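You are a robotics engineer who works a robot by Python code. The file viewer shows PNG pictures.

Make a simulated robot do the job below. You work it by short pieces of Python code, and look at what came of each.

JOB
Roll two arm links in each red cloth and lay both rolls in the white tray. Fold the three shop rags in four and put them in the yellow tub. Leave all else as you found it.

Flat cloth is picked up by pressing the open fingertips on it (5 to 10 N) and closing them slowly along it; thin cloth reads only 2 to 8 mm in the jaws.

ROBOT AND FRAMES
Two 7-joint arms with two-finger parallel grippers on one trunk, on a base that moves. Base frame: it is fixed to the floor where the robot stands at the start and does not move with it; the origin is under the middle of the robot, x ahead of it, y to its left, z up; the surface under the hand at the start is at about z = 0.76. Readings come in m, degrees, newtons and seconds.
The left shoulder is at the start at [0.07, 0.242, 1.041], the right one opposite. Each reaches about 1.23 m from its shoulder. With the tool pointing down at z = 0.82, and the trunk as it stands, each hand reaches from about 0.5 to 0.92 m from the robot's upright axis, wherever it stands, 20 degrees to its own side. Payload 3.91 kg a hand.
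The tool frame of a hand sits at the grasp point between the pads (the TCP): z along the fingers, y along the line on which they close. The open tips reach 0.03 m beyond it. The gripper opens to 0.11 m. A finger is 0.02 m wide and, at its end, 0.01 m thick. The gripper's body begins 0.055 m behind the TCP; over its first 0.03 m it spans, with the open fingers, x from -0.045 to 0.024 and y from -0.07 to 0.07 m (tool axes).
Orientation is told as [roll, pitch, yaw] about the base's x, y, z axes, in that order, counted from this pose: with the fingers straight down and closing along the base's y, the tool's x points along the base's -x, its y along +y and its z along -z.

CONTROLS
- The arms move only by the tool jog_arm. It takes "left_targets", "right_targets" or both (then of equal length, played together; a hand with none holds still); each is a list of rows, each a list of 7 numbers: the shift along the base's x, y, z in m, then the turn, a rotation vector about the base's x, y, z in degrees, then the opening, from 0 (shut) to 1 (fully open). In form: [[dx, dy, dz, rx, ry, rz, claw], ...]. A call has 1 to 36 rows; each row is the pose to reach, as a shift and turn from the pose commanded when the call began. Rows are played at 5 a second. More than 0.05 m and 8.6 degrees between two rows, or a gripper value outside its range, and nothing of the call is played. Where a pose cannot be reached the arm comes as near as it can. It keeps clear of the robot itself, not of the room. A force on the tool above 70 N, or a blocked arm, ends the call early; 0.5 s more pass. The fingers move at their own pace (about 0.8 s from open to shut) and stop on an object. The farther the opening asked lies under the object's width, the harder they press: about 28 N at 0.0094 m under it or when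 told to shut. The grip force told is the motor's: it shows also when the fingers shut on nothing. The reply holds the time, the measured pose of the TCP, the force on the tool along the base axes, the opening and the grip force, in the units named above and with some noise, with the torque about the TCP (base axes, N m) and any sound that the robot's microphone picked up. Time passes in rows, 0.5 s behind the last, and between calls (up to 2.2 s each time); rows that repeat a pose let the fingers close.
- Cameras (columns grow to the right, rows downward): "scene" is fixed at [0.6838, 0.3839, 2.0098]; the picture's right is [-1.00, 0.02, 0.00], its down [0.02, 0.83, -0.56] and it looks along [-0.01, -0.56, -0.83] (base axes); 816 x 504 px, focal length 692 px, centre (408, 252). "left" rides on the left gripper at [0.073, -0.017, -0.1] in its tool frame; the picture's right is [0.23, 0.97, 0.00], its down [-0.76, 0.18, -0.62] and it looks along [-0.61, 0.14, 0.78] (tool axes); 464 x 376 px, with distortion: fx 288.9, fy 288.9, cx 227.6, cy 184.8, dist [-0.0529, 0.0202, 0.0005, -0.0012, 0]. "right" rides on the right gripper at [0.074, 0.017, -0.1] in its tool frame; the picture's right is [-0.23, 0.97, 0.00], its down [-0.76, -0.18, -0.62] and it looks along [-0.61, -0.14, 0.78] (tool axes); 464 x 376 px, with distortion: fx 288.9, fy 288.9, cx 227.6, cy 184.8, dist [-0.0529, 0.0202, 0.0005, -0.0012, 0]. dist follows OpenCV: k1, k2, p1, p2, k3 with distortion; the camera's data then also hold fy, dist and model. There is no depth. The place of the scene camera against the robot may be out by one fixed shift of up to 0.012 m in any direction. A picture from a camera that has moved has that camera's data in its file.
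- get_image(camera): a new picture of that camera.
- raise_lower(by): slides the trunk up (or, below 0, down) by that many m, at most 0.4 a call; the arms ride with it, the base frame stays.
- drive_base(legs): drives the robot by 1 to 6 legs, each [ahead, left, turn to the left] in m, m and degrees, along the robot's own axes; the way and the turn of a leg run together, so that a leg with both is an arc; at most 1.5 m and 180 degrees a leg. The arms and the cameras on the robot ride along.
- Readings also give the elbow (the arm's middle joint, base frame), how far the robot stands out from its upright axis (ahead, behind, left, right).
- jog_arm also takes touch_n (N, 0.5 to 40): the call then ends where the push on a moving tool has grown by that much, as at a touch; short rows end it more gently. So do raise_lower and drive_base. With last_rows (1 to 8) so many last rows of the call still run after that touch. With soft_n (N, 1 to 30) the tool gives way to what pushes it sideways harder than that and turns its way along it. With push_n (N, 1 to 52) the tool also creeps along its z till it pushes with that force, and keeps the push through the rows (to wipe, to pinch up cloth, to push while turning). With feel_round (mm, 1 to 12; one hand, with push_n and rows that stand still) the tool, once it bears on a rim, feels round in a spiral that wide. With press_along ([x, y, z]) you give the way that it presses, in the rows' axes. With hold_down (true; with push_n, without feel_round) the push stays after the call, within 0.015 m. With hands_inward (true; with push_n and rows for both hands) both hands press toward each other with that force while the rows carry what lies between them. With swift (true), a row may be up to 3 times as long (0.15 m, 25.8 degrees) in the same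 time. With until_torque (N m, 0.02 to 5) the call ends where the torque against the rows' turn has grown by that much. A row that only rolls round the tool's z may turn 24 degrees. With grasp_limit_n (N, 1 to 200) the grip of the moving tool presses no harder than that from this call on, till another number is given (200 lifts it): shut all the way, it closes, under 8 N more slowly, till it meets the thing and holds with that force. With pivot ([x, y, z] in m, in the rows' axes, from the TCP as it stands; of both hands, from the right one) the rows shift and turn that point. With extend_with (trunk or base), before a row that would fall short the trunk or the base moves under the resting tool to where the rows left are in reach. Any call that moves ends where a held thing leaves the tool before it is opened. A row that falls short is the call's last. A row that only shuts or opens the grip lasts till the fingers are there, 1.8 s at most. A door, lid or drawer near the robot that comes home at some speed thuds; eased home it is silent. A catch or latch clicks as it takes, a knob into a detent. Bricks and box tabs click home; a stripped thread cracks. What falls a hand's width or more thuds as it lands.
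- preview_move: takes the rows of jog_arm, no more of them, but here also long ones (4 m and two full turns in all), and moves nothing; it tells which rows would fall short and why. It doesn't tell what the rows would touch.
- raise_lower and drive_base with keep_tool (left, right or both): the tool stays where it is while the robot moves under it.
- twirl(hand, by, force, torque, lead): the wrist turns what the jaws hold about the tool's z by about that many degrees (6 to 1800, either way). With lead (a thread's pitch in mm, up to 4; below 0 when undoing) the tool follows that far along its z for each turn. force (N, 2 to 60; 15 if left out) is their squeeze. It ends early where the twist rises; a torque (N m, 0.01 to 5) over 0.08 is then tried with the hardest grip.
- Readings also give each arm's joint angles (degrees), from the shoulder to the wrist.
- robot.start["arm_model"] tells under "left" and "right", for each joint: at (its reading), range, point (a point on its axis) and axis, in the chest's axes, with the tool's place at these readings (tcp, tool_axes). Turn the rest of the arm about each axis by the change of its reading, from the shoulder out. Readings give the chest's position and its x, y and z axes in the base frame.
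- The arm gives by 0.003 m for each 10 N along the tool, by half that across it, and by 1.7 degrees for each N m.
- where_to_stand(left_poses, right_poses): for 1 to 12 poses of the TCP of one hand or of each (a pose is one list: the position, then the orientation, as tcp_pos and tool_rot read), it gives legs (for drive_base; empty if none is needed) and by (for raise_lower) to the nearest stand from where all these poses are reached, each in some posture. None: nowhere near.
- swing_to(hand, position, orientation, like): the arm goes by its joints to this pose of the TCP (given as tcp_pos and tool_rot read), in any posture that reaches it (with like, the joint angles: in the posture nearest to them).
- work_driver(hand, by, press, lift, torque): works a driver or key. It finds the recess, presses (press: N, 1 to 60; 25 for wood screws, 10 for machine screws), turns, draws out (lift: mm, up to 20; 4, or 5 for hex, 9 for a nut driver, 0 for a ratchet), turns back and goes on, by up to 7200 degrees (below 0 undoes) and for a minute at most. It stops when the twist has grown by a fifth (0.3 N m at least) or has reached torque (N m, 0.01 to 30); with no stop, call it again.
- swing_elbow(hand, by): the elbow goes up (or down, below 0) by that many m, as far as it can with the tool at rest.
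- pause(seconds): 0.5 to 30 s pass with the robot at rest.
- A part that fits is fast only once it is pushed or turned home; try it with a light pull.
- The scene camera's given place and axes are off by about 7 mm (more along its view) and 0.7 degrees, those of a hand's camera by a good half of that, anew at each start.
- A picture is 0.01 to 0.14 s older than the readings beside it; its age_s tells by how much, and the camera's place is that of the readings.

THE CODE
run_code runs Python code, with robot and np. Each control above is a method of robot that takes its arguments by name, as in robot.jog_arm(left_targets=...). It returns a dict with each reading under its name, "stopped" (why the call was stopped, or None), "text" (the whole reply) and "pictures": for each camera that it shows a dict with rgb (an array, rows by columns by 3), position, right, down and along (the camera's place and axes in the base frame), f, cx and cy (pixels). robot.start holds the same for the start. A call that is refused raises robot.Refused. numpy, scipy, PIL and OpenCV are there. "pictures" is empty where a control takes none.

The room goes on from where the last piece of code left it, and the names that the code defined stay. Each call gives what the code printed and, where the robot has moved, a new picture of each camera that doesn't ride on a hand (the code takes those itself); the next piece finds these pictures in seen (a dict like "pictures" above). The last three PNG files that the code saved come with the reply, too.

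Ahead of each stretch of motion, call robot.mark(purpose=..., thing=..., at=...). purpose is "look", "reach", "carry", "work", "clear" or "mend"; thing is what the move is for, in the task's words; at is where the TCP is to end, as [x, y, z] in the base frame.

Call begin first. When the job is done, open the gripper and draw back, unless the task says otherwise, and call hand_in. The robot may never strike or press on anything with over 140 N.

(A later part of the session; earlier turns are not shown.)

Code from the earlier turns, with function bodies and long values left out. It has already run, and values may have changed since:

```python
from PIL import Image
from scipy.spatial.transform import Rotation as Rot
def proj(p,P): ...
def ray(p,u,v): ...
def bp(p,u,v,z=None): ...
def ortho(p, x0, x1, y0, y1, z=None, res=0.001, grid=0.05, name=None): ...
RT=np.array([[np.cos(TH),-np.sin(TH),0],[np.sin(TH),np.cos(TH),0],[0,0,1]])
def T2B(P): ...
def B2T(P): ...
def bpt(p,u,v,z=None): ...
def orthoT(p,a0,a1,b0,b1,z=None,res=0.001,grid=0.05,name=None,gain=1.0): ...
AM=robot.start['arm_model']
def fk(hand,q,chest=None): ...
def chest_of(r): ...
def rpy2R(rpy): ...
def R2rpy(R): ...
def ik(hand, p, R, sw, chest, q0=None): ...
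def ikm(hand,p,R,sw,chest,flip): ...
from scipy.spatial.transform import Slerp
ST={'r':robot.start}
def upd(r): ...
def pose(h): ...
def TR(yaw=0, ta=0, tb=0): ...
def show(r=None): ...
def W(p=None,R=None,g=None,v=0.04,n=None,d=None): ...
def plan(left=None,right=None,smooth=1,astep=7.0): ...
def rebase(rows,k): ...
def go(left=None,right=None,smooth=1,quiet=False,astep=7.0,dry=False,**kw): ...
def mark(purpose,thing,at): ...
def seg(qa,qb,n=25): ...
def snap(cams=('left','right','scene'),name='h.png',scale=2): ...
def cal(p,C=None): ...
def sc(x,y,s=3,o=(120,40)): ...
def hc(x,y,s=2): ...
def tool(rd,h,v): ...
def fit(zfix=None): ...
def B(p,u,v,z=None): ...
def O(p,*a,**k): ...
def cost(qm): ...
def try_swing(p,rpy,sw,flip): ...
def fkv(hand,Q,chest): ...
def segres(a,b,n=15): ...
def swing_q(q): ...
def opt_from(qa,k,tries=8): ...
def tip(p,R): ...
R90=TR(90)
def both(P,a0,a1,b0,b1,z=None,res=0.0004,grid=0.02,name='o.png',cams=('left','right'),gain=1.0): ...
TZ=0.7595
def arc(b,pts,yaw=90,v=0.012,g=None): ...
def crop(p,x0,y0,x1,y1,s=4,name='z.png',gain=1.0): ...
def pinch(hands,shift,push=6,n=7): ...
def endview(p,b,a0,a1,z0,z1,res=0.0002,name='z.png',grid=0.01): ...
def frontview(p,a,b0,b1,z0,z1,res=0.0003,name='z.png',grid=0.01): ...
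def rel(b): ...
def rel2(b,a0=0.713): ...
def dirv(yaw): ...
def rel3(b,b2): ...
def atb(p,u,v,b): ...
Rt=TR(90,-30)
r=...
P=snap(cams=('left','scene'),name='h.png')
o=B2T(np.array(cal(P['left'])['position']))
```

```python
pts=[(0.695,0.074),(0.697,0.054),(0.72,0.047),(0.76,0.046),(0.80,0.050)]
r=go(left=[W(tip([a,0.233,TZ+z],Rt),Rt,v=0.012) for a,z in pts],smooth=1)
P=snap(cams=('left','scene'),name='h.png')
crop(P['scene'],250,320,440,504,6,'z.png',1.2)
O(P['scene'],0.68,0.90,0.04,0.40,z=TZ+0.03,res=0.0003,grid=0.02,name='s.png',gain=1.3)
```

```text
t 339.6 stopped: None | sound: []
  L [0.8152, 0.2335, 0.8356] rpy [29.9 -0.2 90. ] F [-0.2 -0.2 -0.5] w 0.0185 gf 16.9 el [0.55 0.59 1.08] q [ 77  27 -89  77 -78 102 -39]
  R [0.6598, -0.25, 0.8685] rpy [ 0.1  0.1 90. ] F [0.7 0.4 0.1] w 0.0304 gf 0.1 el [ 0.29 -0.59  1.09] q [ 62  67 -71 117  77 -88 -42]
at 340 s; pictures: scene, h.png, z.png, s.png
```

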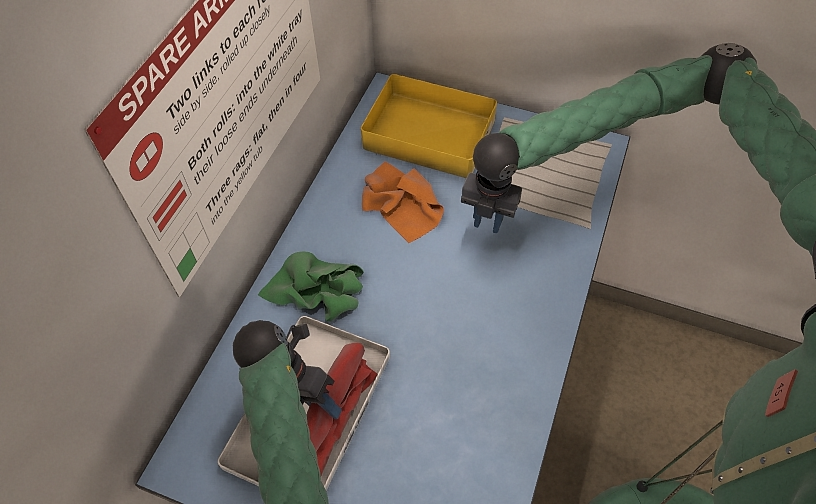

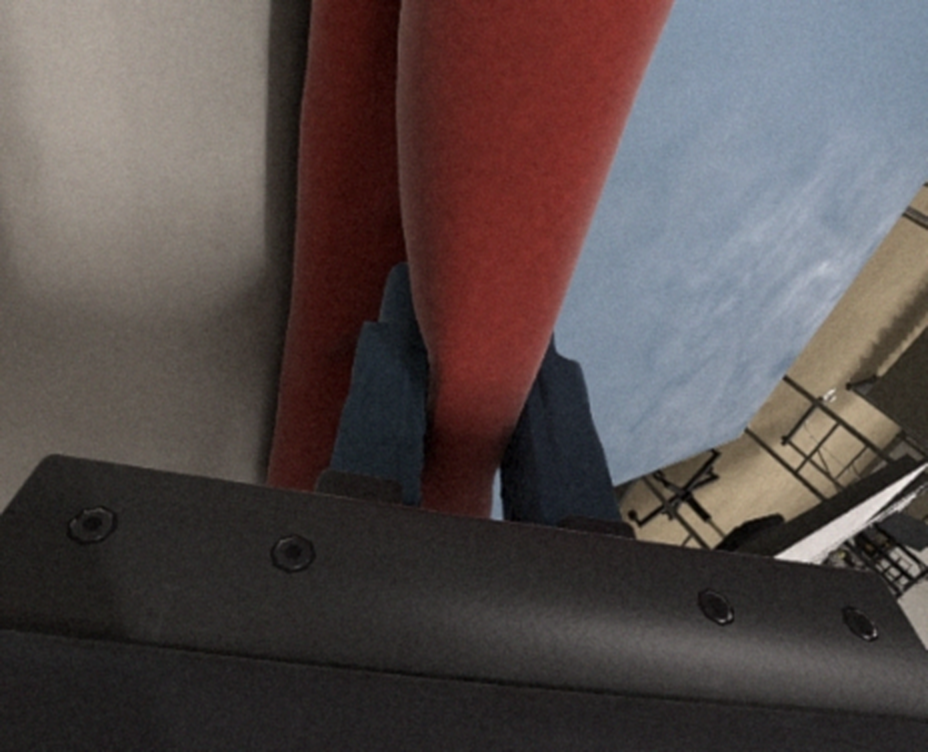

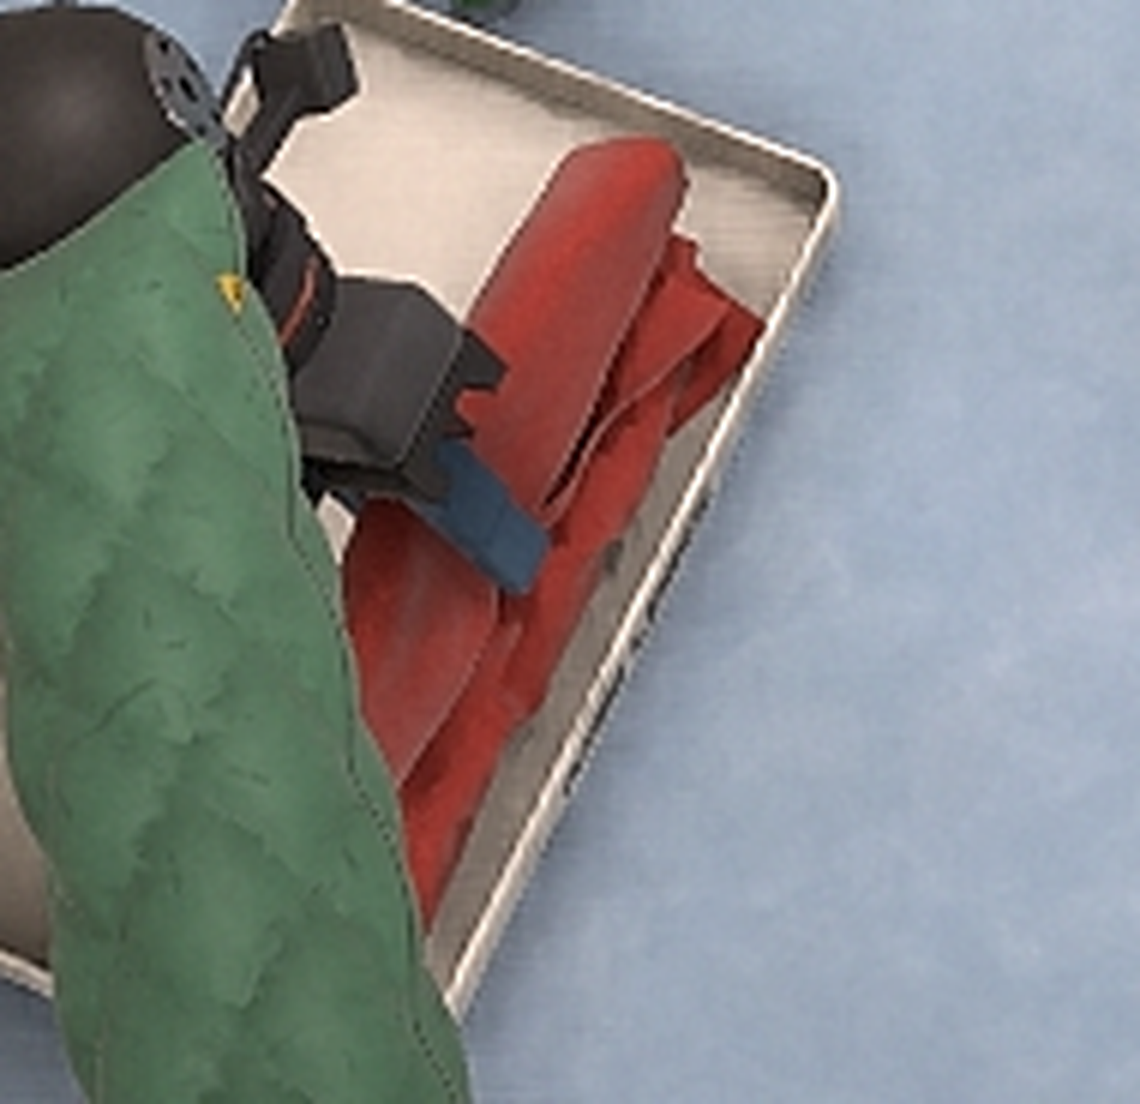

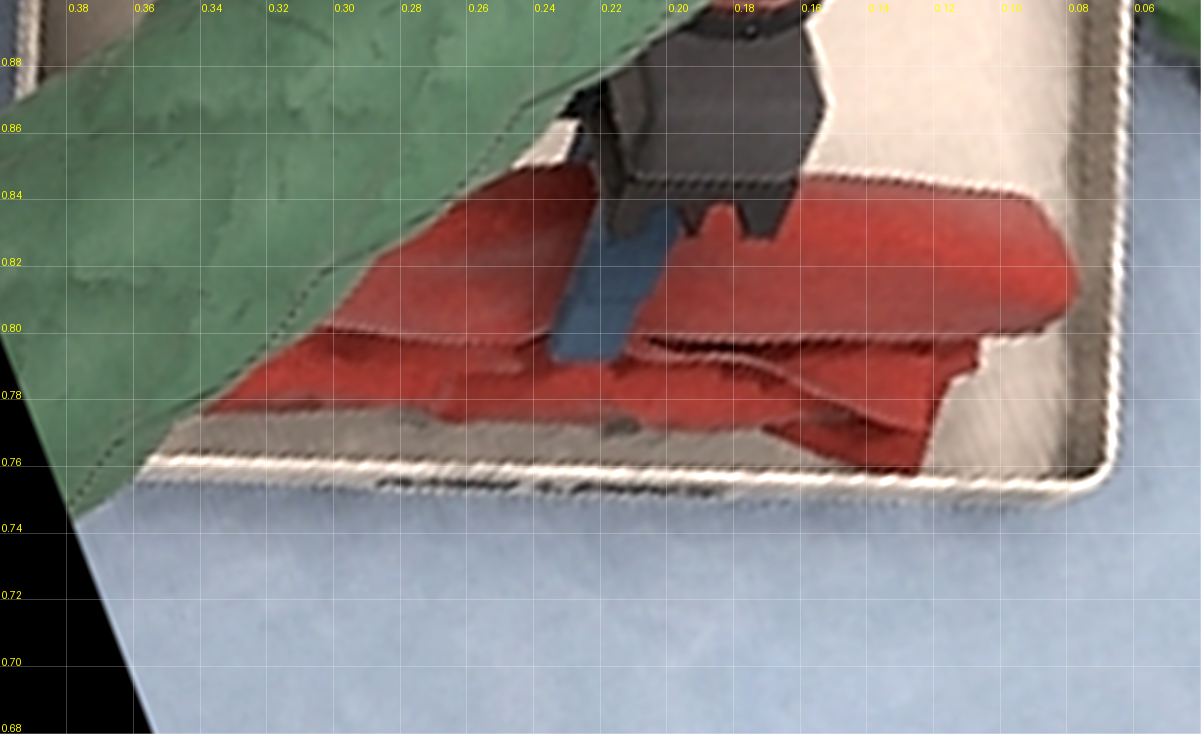

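```python
mark('carry','roll 1 into the white tray',[0.90,0.233,0.80])
pts=[(0.835,0.049,-20),(0.858,0.040,-10),(0.876,0.024,0),(0.897,0.019,12),(0.914,0.021,26)]
r=go(left=[W(tip([a,0.233,TZ+z],TR(90,t)),TR(90,t),v=0.009) for a,z,t in pts],smooth=1,astep=5)
r=go(left=[W(d=[0,0,-0.012],v=0.002)],smooth=0,touch_n=2.0)
pT,RT_=pose('left'); print('F',pT+0.03*RT_[:,2]-[0,0,TZ])
P=snap(cams=('left','scene'),name='h.png')
O(P['scene'],0.74,0.98,0.04,0.40,z=TZ+0.015,res=0.0003,grid=0.02,name='s.png',gain=1.3)
O(P['left'],0.74,0.98,0.10,0.40,z=TZ+0.008,res=0.0003,grid=0.02,name='o.png',gain=1.4)
```

```text
t 343.6 stopped: None | sound: []
  L [0.9005, 0.2323, 0.8068] rpy [-26.    0.2  90.1] F [-0.6  0.6 -0.8] w 0.0185 gf 16.4 el [0.53 0.64 1.09] q [  78   33  -95   92 -125   67  -22]
  R [0.6598, -0.25, 0.8685] rpy [ 0.1  0.1 89.9] F [0.6 0.4 0. ] w 0.0304 gf 0.1 el [ 0.29 -0.59  1.09] q [ 62  67 -71 117  77 -88 -42]
t 345.1 stopped: stopped in row 5 (left hand): the force on the tool changed by as much as was asked; the commanded pose now lies on the row's line, as far along as the tool got | sound: []
  L [0.9004, 0.2318, 0.8002] rpy [-25.9   0.1  90.1] F [-0.4  0.3 -0.5] w 0.0185 gf 16.1 el [0.53 0.64 1.09] q [  78   33  -95   91 -126   66  -22]
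  R [0.6598, -0.25, 0.8683] rpy [ 0.1  0.1 90. ] F [0.6 0.4 0.2] w 0.0304 gf 0.1 el [ 0.29 -0.59  1.09] q [ 62  67 -71 117  77 -88 -42]
F [0.914 0.232 0.014]
at 345 s; pictures: scene, h.png, s.png, o.png
```

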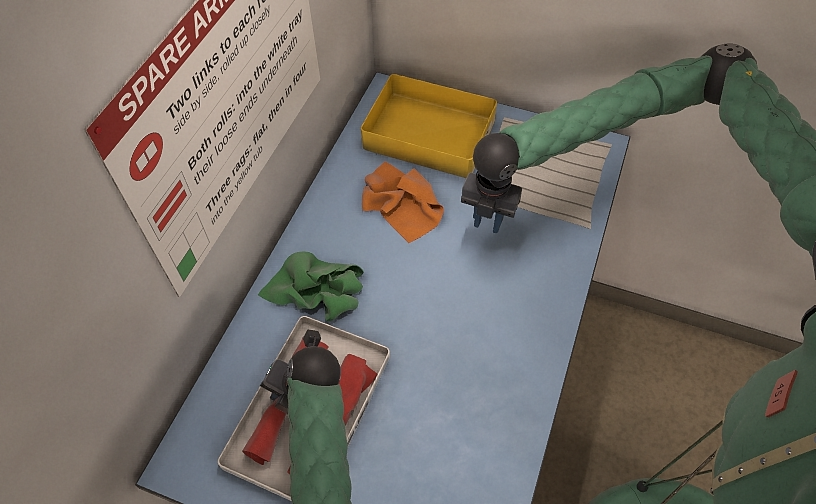

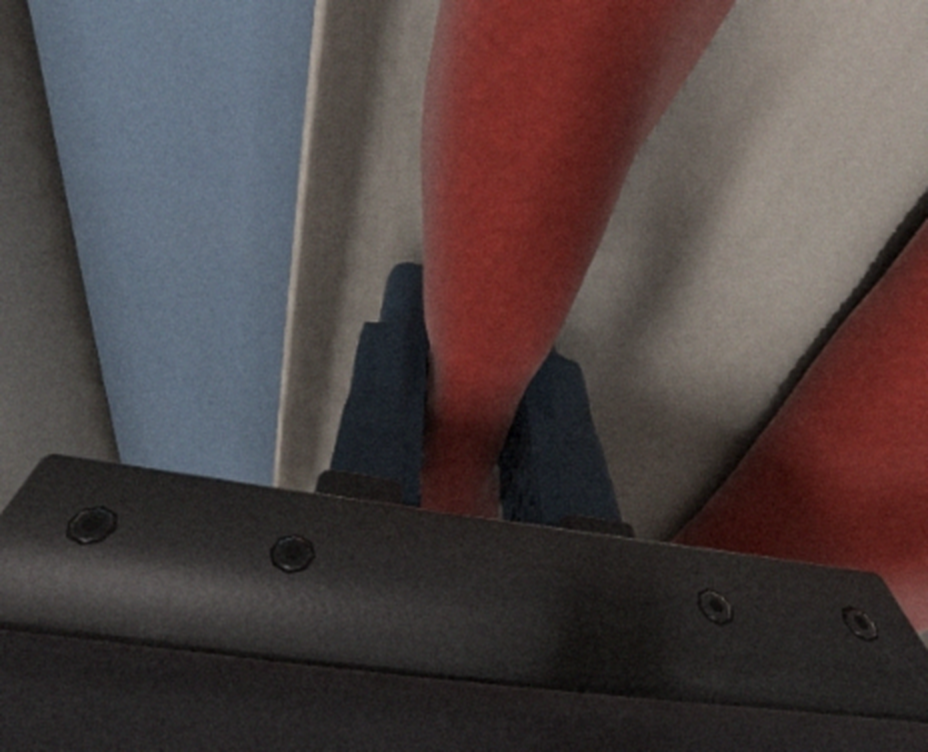

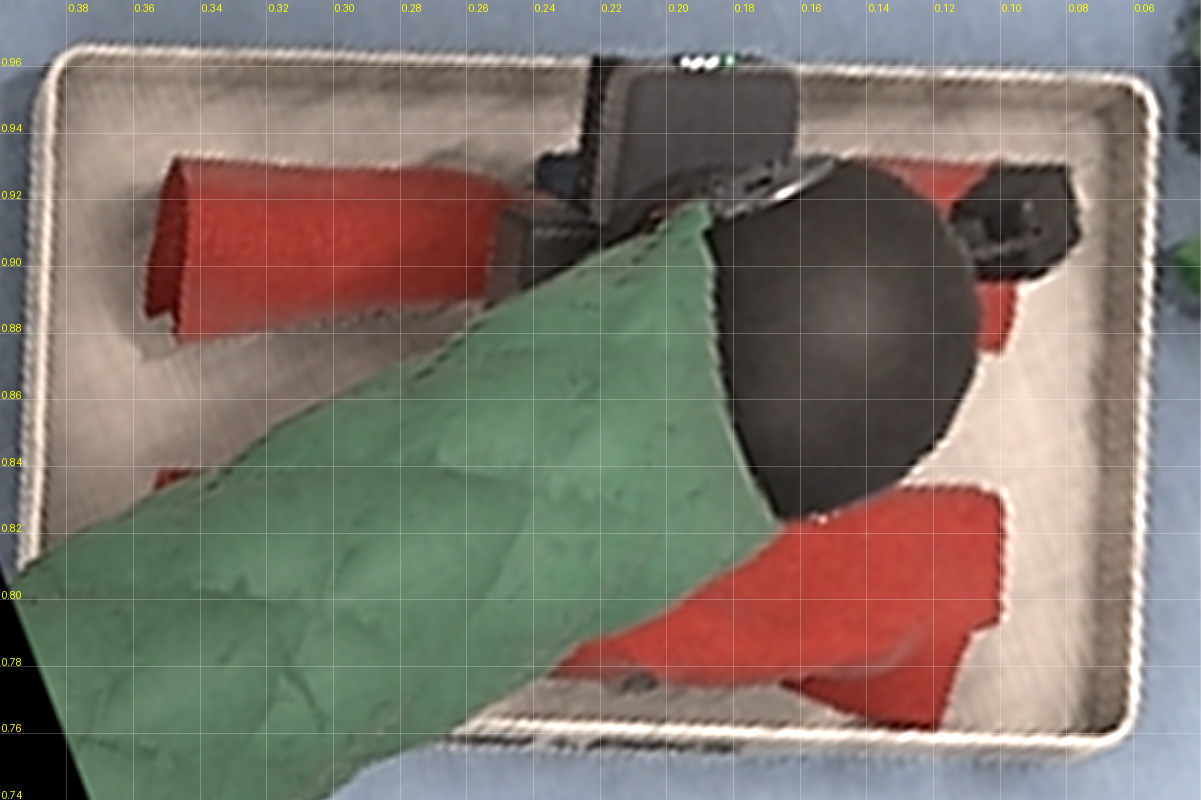

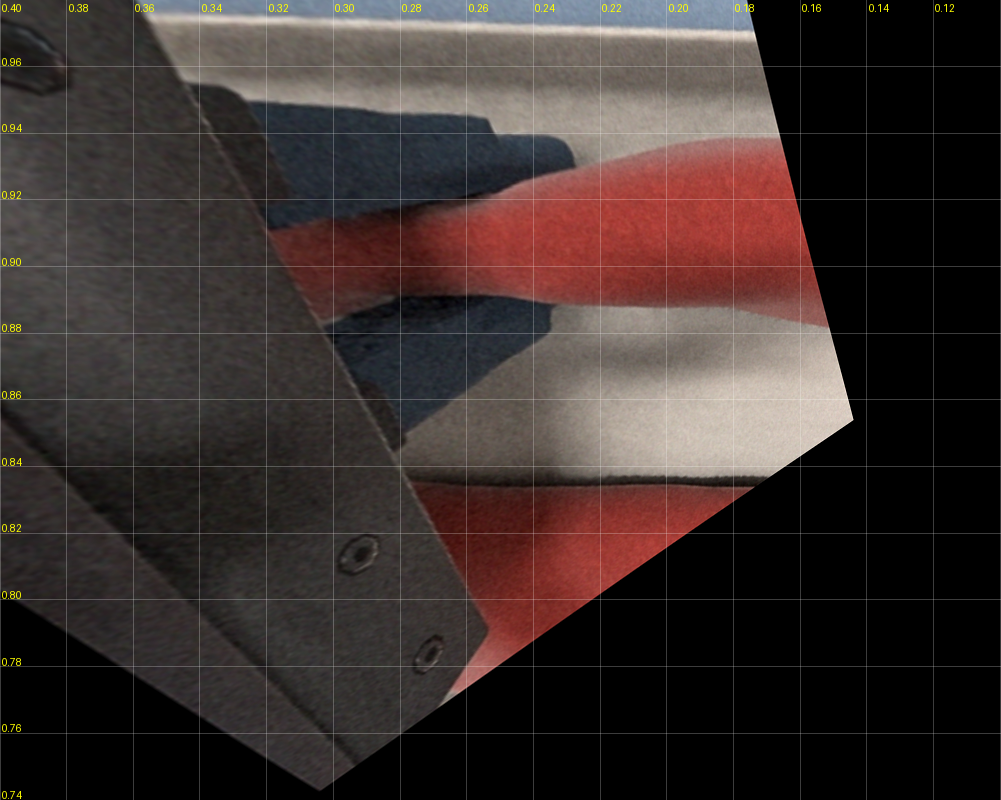

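```python
mark('clear','roll 1',[0.80,0.233,0.90])
r=go(left=[W(d=[-0.004,0,0.005],g=0.032,n=3),W(d=[-0.009,0,0.010],g=0.056,n=3),W(d=[-0.012,0,0.022],v=0.01),W([0.81,0.233,0.90],TR(90,10),v=0.025)],smooth=1)
P=snap(cams=('left','scene'),name='h.png')
O(P['scene'],0.74,0.98,0.04,0.40,z=TZ+0.015,res=0.0003,grid=0.02,name='s.png',gain=1.3)
O(P['left'],0.74,0.98,0.10,0.40,z=TZ+0.015,res=0.0003,grid=0.02,name='o.png',gain=1.4)
```

```text
t 348.7 stopped: None | sound: []
  L [0.81, 0.2333, 0.9001] rpy [-10.2  -0.2  89.9] F [-0.5 -0.  -0.1] w 0.0561 gf 0.0 el [0.52 0.67 1.13] q [  83   37  -91  101 -107   82  -24]
  R [0.6599, -0.2501, 0.8684] rpy [ 0.1  0.1 90. ] F [0.7 0.3 0.1] w 0.0304 gf 0.1 el [ 0.29 -0.59  1.09] q [ 62  67 -71 117  77 -88 -42]
at 349 s; pictures: scene, h.png, s.png, o.png
```

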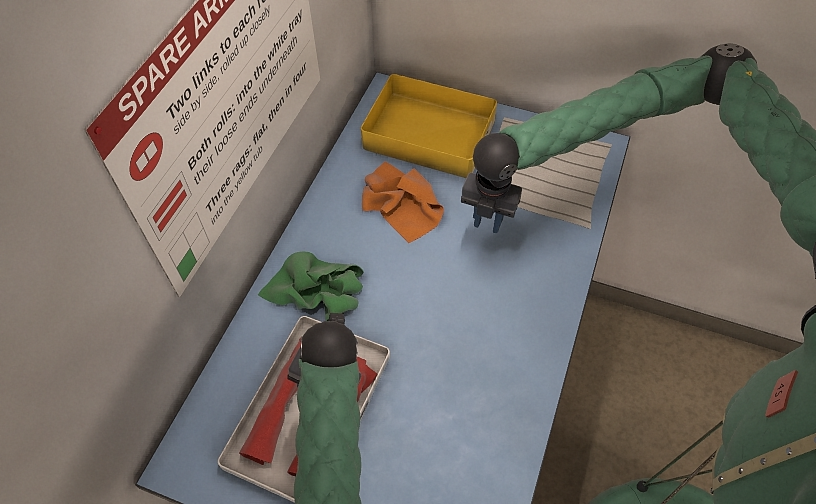

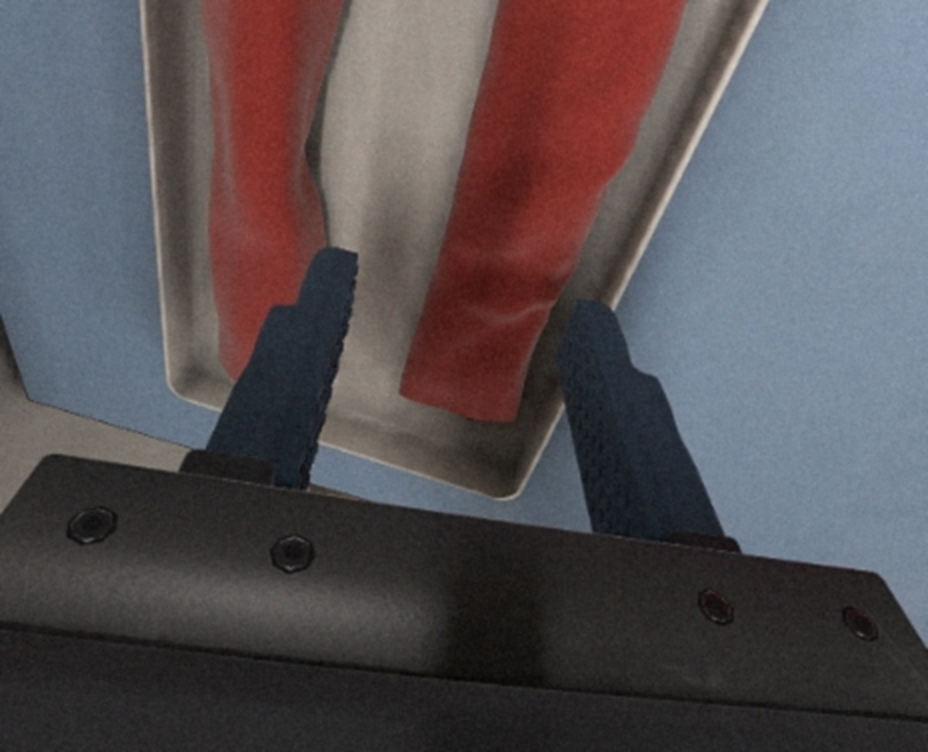

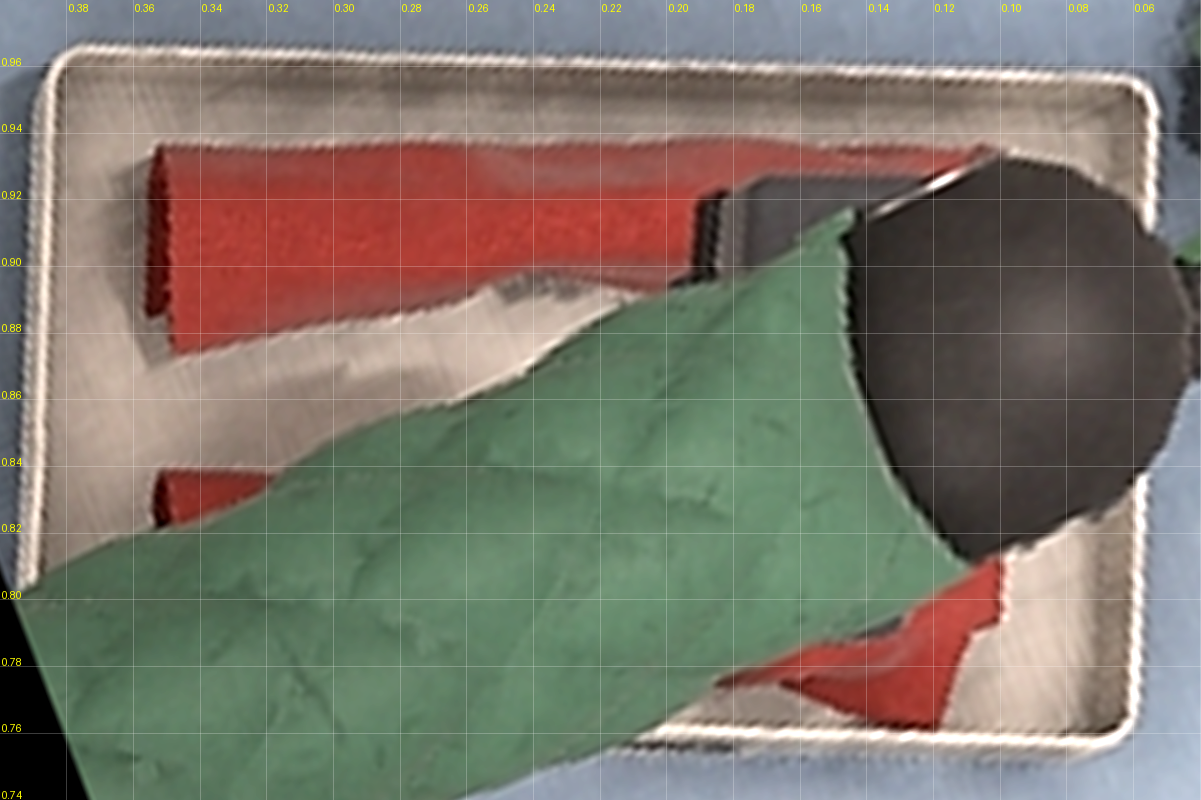

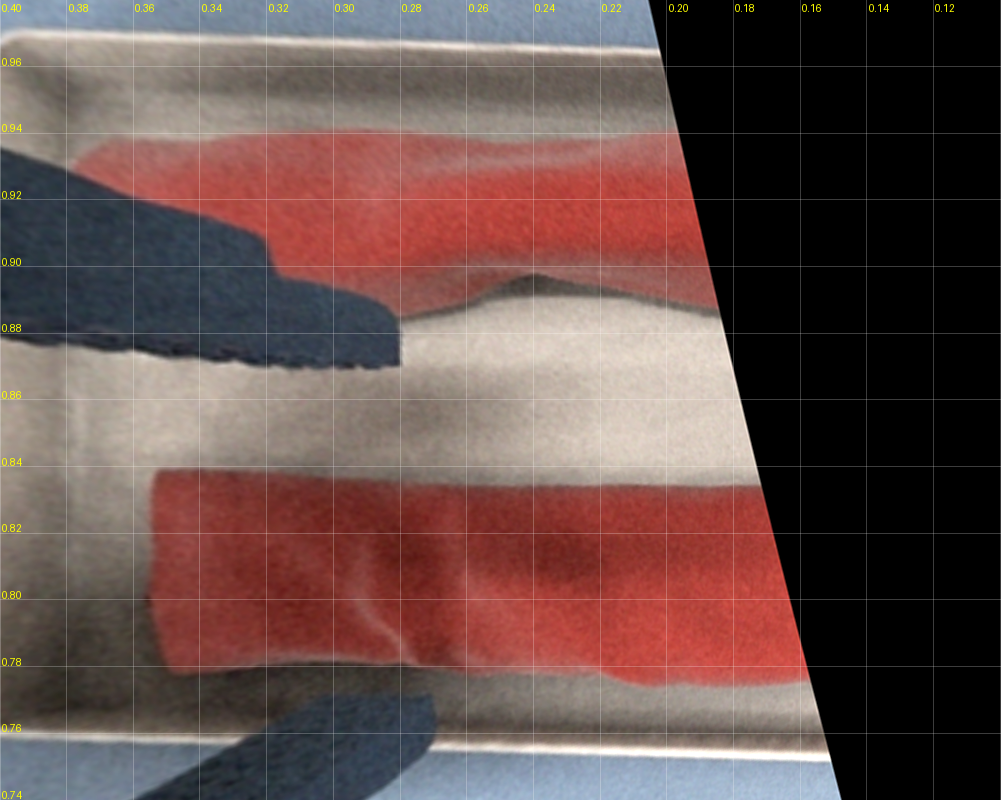

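```python
O(P['scene'],0.40,1.10,-0.72,0.10,res=0.0007,grid=0.05,name='s.png')
```

```text
at 349 s; pictures: s.png
```

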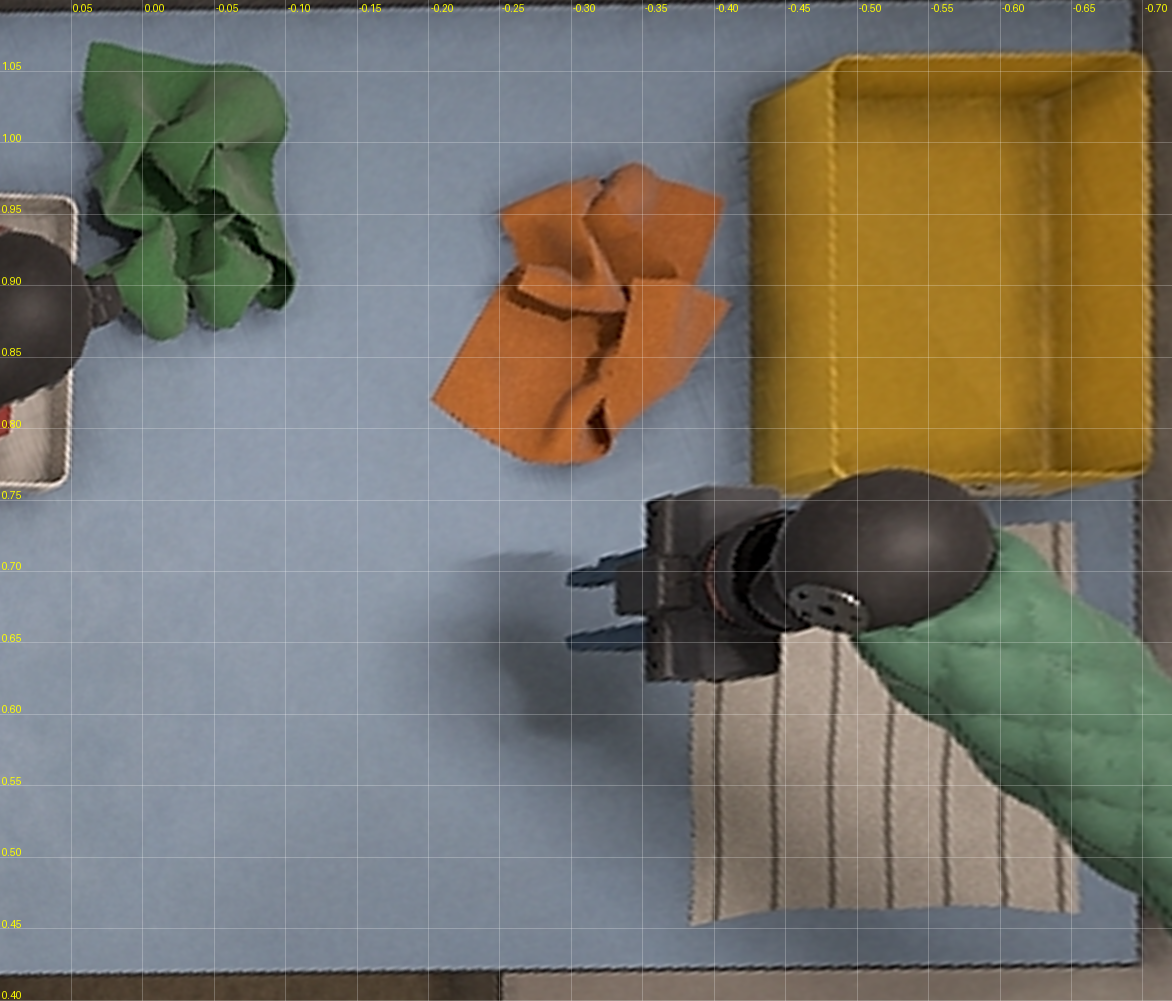

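```python
def chestT():
    c,A=chest_of(ST['r']); return B2T(c), RT.T@A
def follow(hand,q,p,R,ch):
    q=np.array(q,float); p0,R0,_=fk(hand,q,ch); sl=Slerp([0,1],Rot.from_matrix([R0,R]))
    n=int(max(np.linalg.norm(p-p0)/0.02,np.degrees(Rot.from_matrix(R@R0.T).magnitude())/5,1))+1; tr=[]
    for s in np.linspace(0,1,n+1)[1:]:
        pt=p0+(np.array(p)-p0)*s; Rt_=sl(s).as_matrix()
        for _ in range(3):
            t,Rc,pts=fk(hand,q,ch); e=np.r_[pt-t,Rot.from_matrix(Rt_@Rc.T).as_rotvec()]
            J=np.zeros((6,7))
            for i in range(7):
                dq=q.copy(); dq[i]+=0.01; t2,R2,_=fk(hand,dq,ch); J[:,i]=np.r_[t2-t,Rot.from_matrix(R2@Rc.T).as_rotvec()]/np.radians(0.01)
            q=q+np.degrees(J.T@np.linalg.solve(J@J.T+1e-4*np.eye(6),e))
        tr.append(q.copy())
    return q,tr
def segd(a,b,c,d):
    s=np.linspace(0,1,25)[:,None]; X=a+(b-a)*s; Y=c+(d-c)*s
    return np.linalg.norm(X[:,None]-Y[None],axis=2).min()
def sim(steps,qL=None,qR=None):
    ch=chestT(); q={'left':np.array(qL if qL is not None else ST['r']['left_joint angles'],float),'right':np.array(qR if qR is not None else ST['r']['right_joint angles'],float)}
    for st in steps:
        wall=1
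        for h,x in zip(('left','right'),st):
            if x is not None:
                q[h],tr=follow(h,q[h],np.array(x[0],float),x[1],ch)
                if h=='right': wall=min(fk(h,qq,ch)[2][3][1] for qq in tr)
        tl,_,pl_=fk('left',q['left'],ch); tr_,_,pr_=fk('right',q['right'],ch)
        dmin=min(segd(a,b,c,d) for a,b in ((pl_[3],pl_[5]),(pl_[5],tl)) for c,d in ((pr_[3],pr_[5]),(pr_[5],tr_)))
        print('L',tl.round(3),q['left'].round().astype(int),'el',pl_[3].round(2),'| R',tr_.round(3),q['right'].round().astype(int),'el',pr_[3].round(2),'minb %.3f'%wall,'| d %.3f'%dmin)
    return q
print(AM['left']['range'],AM['right']['range'])
q=sim([(([0.6,0.0,0.90],TR(60)),([0.69,-0.33,0.86],TR(40))),
       (([0.465,-0.398,0.793],TR(0)),([0.712,-0.394,0.793],TR(0))),
       (([0.465,-0.05,0.80],TR(0)),([0.712,-0.05,0.80],TR(0))),
       (([0.465,-0.26,0.80],TR(0,0,20)),([0.712,-0.26,0.80],TR(0,0,20)))])
```

```text
[[-66.0, 170.0], [-23.0, 147.0], [-147.0, 147.0], [2.0, 144.0], [-164.0, 164.0], [-115.0, 115.0], [-172.0, 172.0]] [[-66.0, 170.0], [-23.0, 147.0], [-147.0, 147.0], [2.0, 144.0], [-164.0, 164.0], [-115.0, 115.0], [-172.0, 172.0]]
L [0.6 0.  0.9] [ 82  17 -93 110 -99  88 -27] el [0.59 0.5  1.11] | R [ 0.69 -0.33  0.86] [ 59  69 -68 108  78 -86  -3] el [ 0.27 -0.6   1.09] minb -0.602 | d 0.342
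L [ 0.465 -0.398  0.793] [  75  -27 -101   70 -101   82  -80] el [0.51 0.09 1.06] | R [ 0.712 -0.394  0.793] [ 55  69 -68  99  76 -81  29] el [ 0.26 -0.6   1.07] minb -0.602 | d 0.108
L [ 0.465 -0.05   0.8  ] [  80    9 -105  116 -106   80  -70] el [0.6  0.42 1.09] | R [ 0.712 -0.05   0.8  ] [ 59  44 -72 107  68 -92  59] el [ 0.43 -0.46  0.99] minb -0.597 | d 0.203
L [ 0.465 -0.26   0.8  ] [  80  -20 -105   82  -93   97  -75] el [0.56 0.15 1.09] | R [ 0.712 -0.26   0.8  ] [ 50  64 -62 102  89 -74  32] el [ 0.29 -0.58  1.03] minb -0.581 | d 0.129
at 349 s; pictures: none, as the robot has not moved
```

```python
q=sim([(([0.52,0.24,0.88],R90),([0.592,-0.397,0.83],R90)),(None,([0.592,-0.397,0.793],R90)),(None,([0.592,0.013,0.793],R90)),(([0.475,0.02,0.83],R90),([0.475,-0.23,0.83],R90))])
mark('reach','striped rag',[0.592,-0.397,0.7935])
r=go(left=[W([0.52,0.24,0.88],R90,g=0.022,v=0.035)],right=[W([0.592,-0.396,0.83],R90,g=0.11,v=0.03)])
P=snap()
O(P['scene'],0.72,0.98,0.04,0.40,z=TZ+0.015,res=0.0003,grid=0.02,name='s.png',gain=1.2)
O(P['right'],0.42,0.78,-0.52,-0.28,res=0.0004,grid=0.02,name='o.png')
```

```text
L [0.52 0.24 0.88] [  78   46  -94  133 -104   87   -2] el [0.47 0.74 1.11] | R [ 0.592 -0.397  0.83 ] [ 56  82 -72 115  79 -77 -56] el [ 0.17 -0.64  1.14] minb -0.639 | d 0.641
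L [0.52 0.24 0.88] [  78   46  -94  133 -104   87   -2] el [0.47 0.74 1.11] | R [ 0.592 -0.397  0.793] [ 54  80 -74 114  76 -74 -56] el [ 0.18 -0.64  1.13] minb -0.638 | d 0.641
L [0.52 0.24 0.88] [  78   46  -94  133 -104   87   -2] el [0.47 0.74 1.11] | R [0.592 0.013 0.793] [ 57  44 -77 121  65 -93 -16] el [ 0.42 -0.46  0.97] minb -0.634 | d 0.238
L [0.475 0.02  0.83 ] [  73   18  -96  123 -109   89   15] el [0.57 0.51 1.04] | R [ 0.475 -0.23   0.83 ] [ 53  78 -75 136  70 -81 -31] el [ 0.19 -0.63  1.11] minb -0.632 | d 0.250
t 351.0 stopped: None | sound: []
  L [0.5201, 0.2406, 0.8799] rpy [ 0.   0.4 90. ] F [-0.3 -0.  -0.1] w 0.0224 gf 0.0 el [0.46 0.74 1.11] q [  78   46  -94  134 -104   86   -2]
  R [0.5916, -0.3961, 0.8299] rpy [ 0.2 -0.2 89.9] F [0.7 0.5 0.2] w 0.1099 gf 0.3 el [ 0.16 -0.64  1.14] q [ 55  82 -71 116  79 -78 -55]
at 351 s; pictures: scene, h.png, s.png, o.png
```

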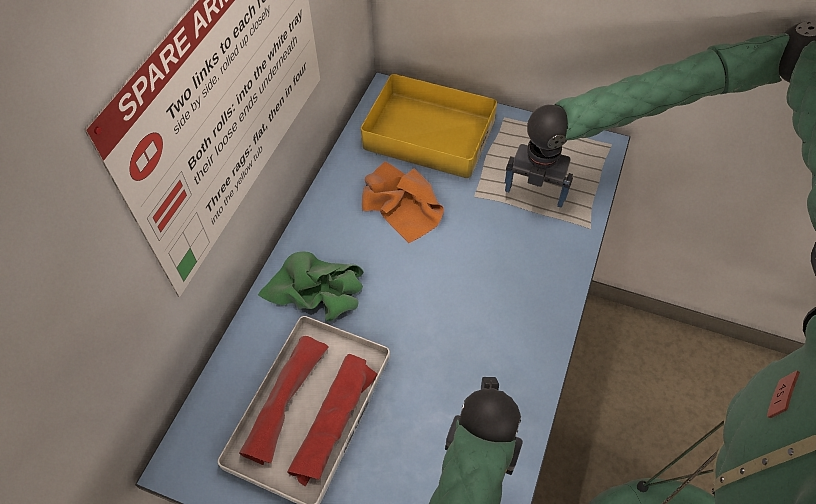

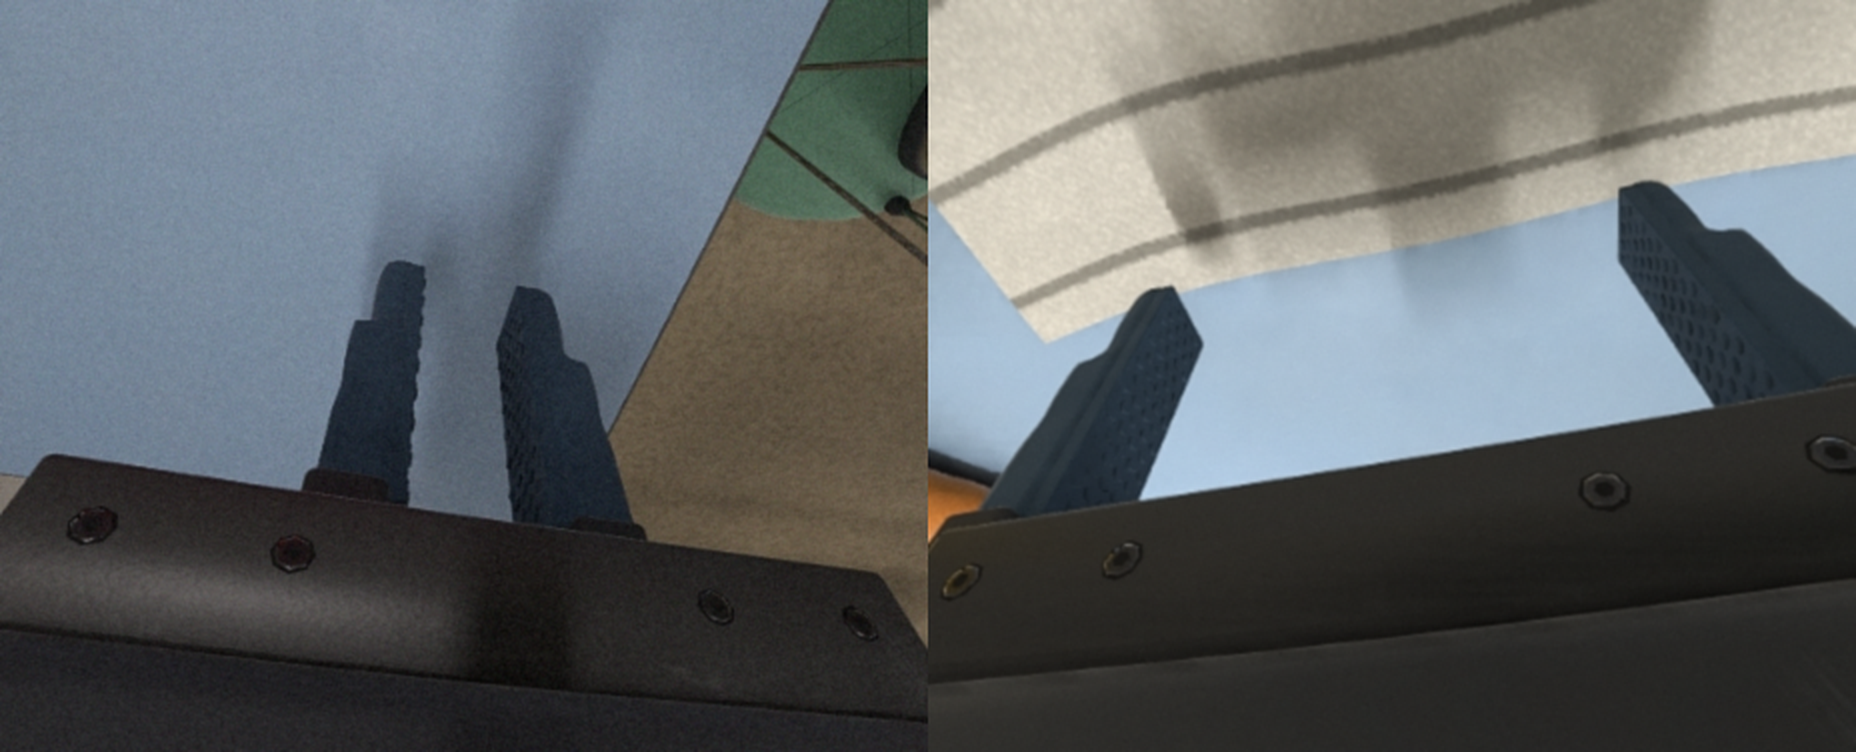

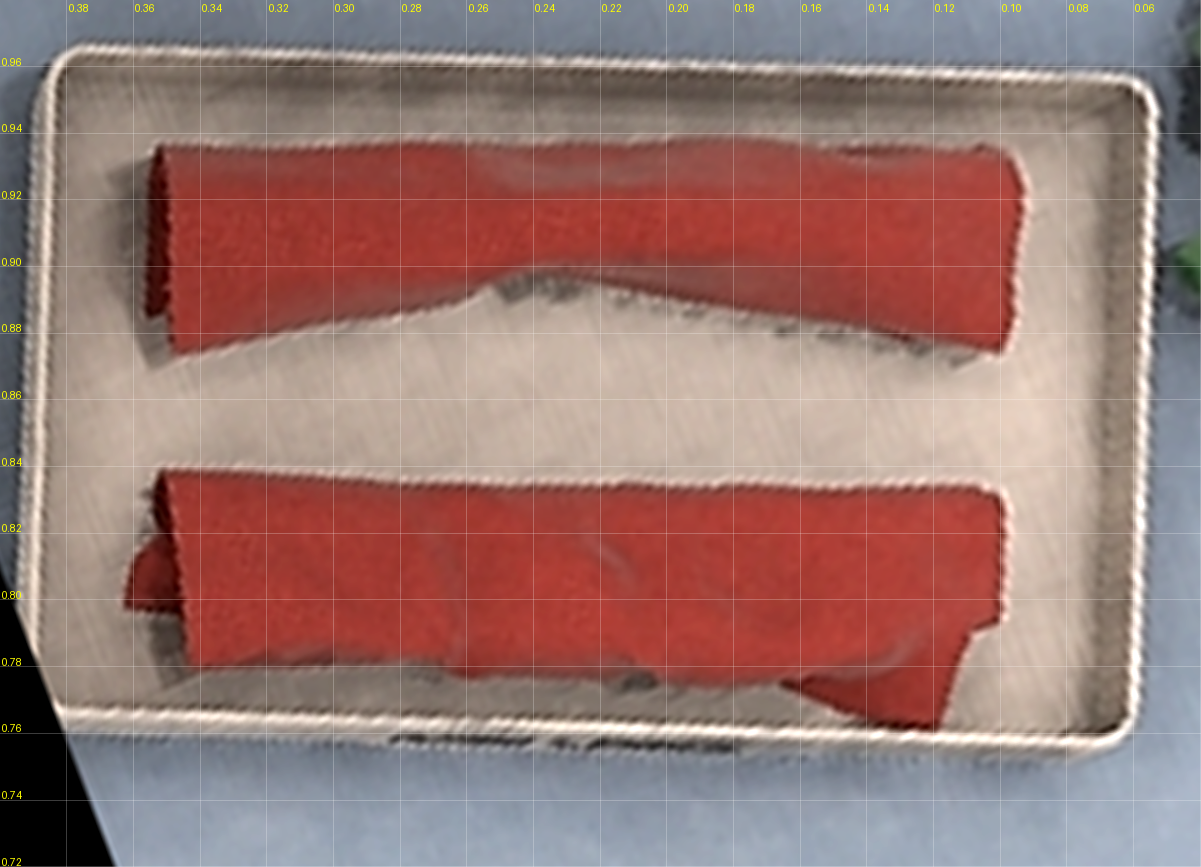

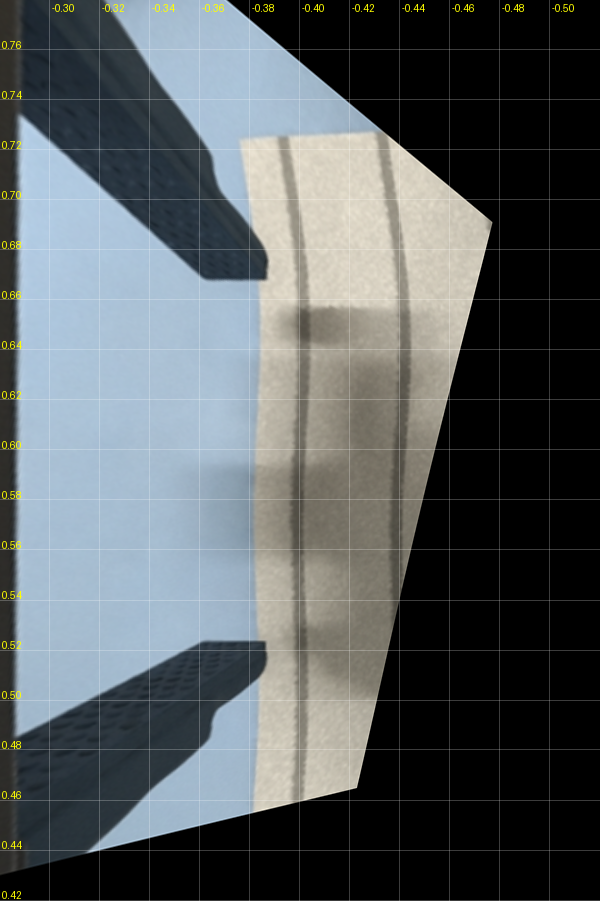

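```python
mark('mend','roll 1: tip it flat onto its loose end',[0.915,0.233,0.835])
r=go(left=[W([0.75,0.235,0.885],TR(40),g=0.07,v=0.035),W([0.914,0.233,0.858],TR(0),g=0.11,v=0.03)],astep=8)
P=snap(cams=('left','scene'),name=None)
Image.fromarray(np.clip(P['left']['rgb']*1.3,0,255).astype(np.uint8)).resize((464*3,376*3),Image.LANCZOS).save('h.png')
O(P['left'],0.80,1.0,0.08,0.38,z=TZ+0.008,res=0.00025,grid=0.02,name='o.png',gain=1.3)
```

```text
t 354.4 stopped: None | sound: []
  L [0.9145, 0.2326, 0.8578] rpy [0.3 0.  0.1] F [-0.5 -0.  -0.2] w 0.1099 gf 0.0 el [0.56 0.59 1.13] q [  83   28  -94   77  -95   82 -129]
  R [0.5915, -0.396, 0.8301] rpy [ 0.2 -0.1 89.9] F [0.6 0.4 0.1] w 0.1099 gf 0.1 el [ 0.16 -0.64  1.14] q [ 55  82 -71 117  79 -78 -55]
at 354 s; pictures: scene, h.png, o.png
```

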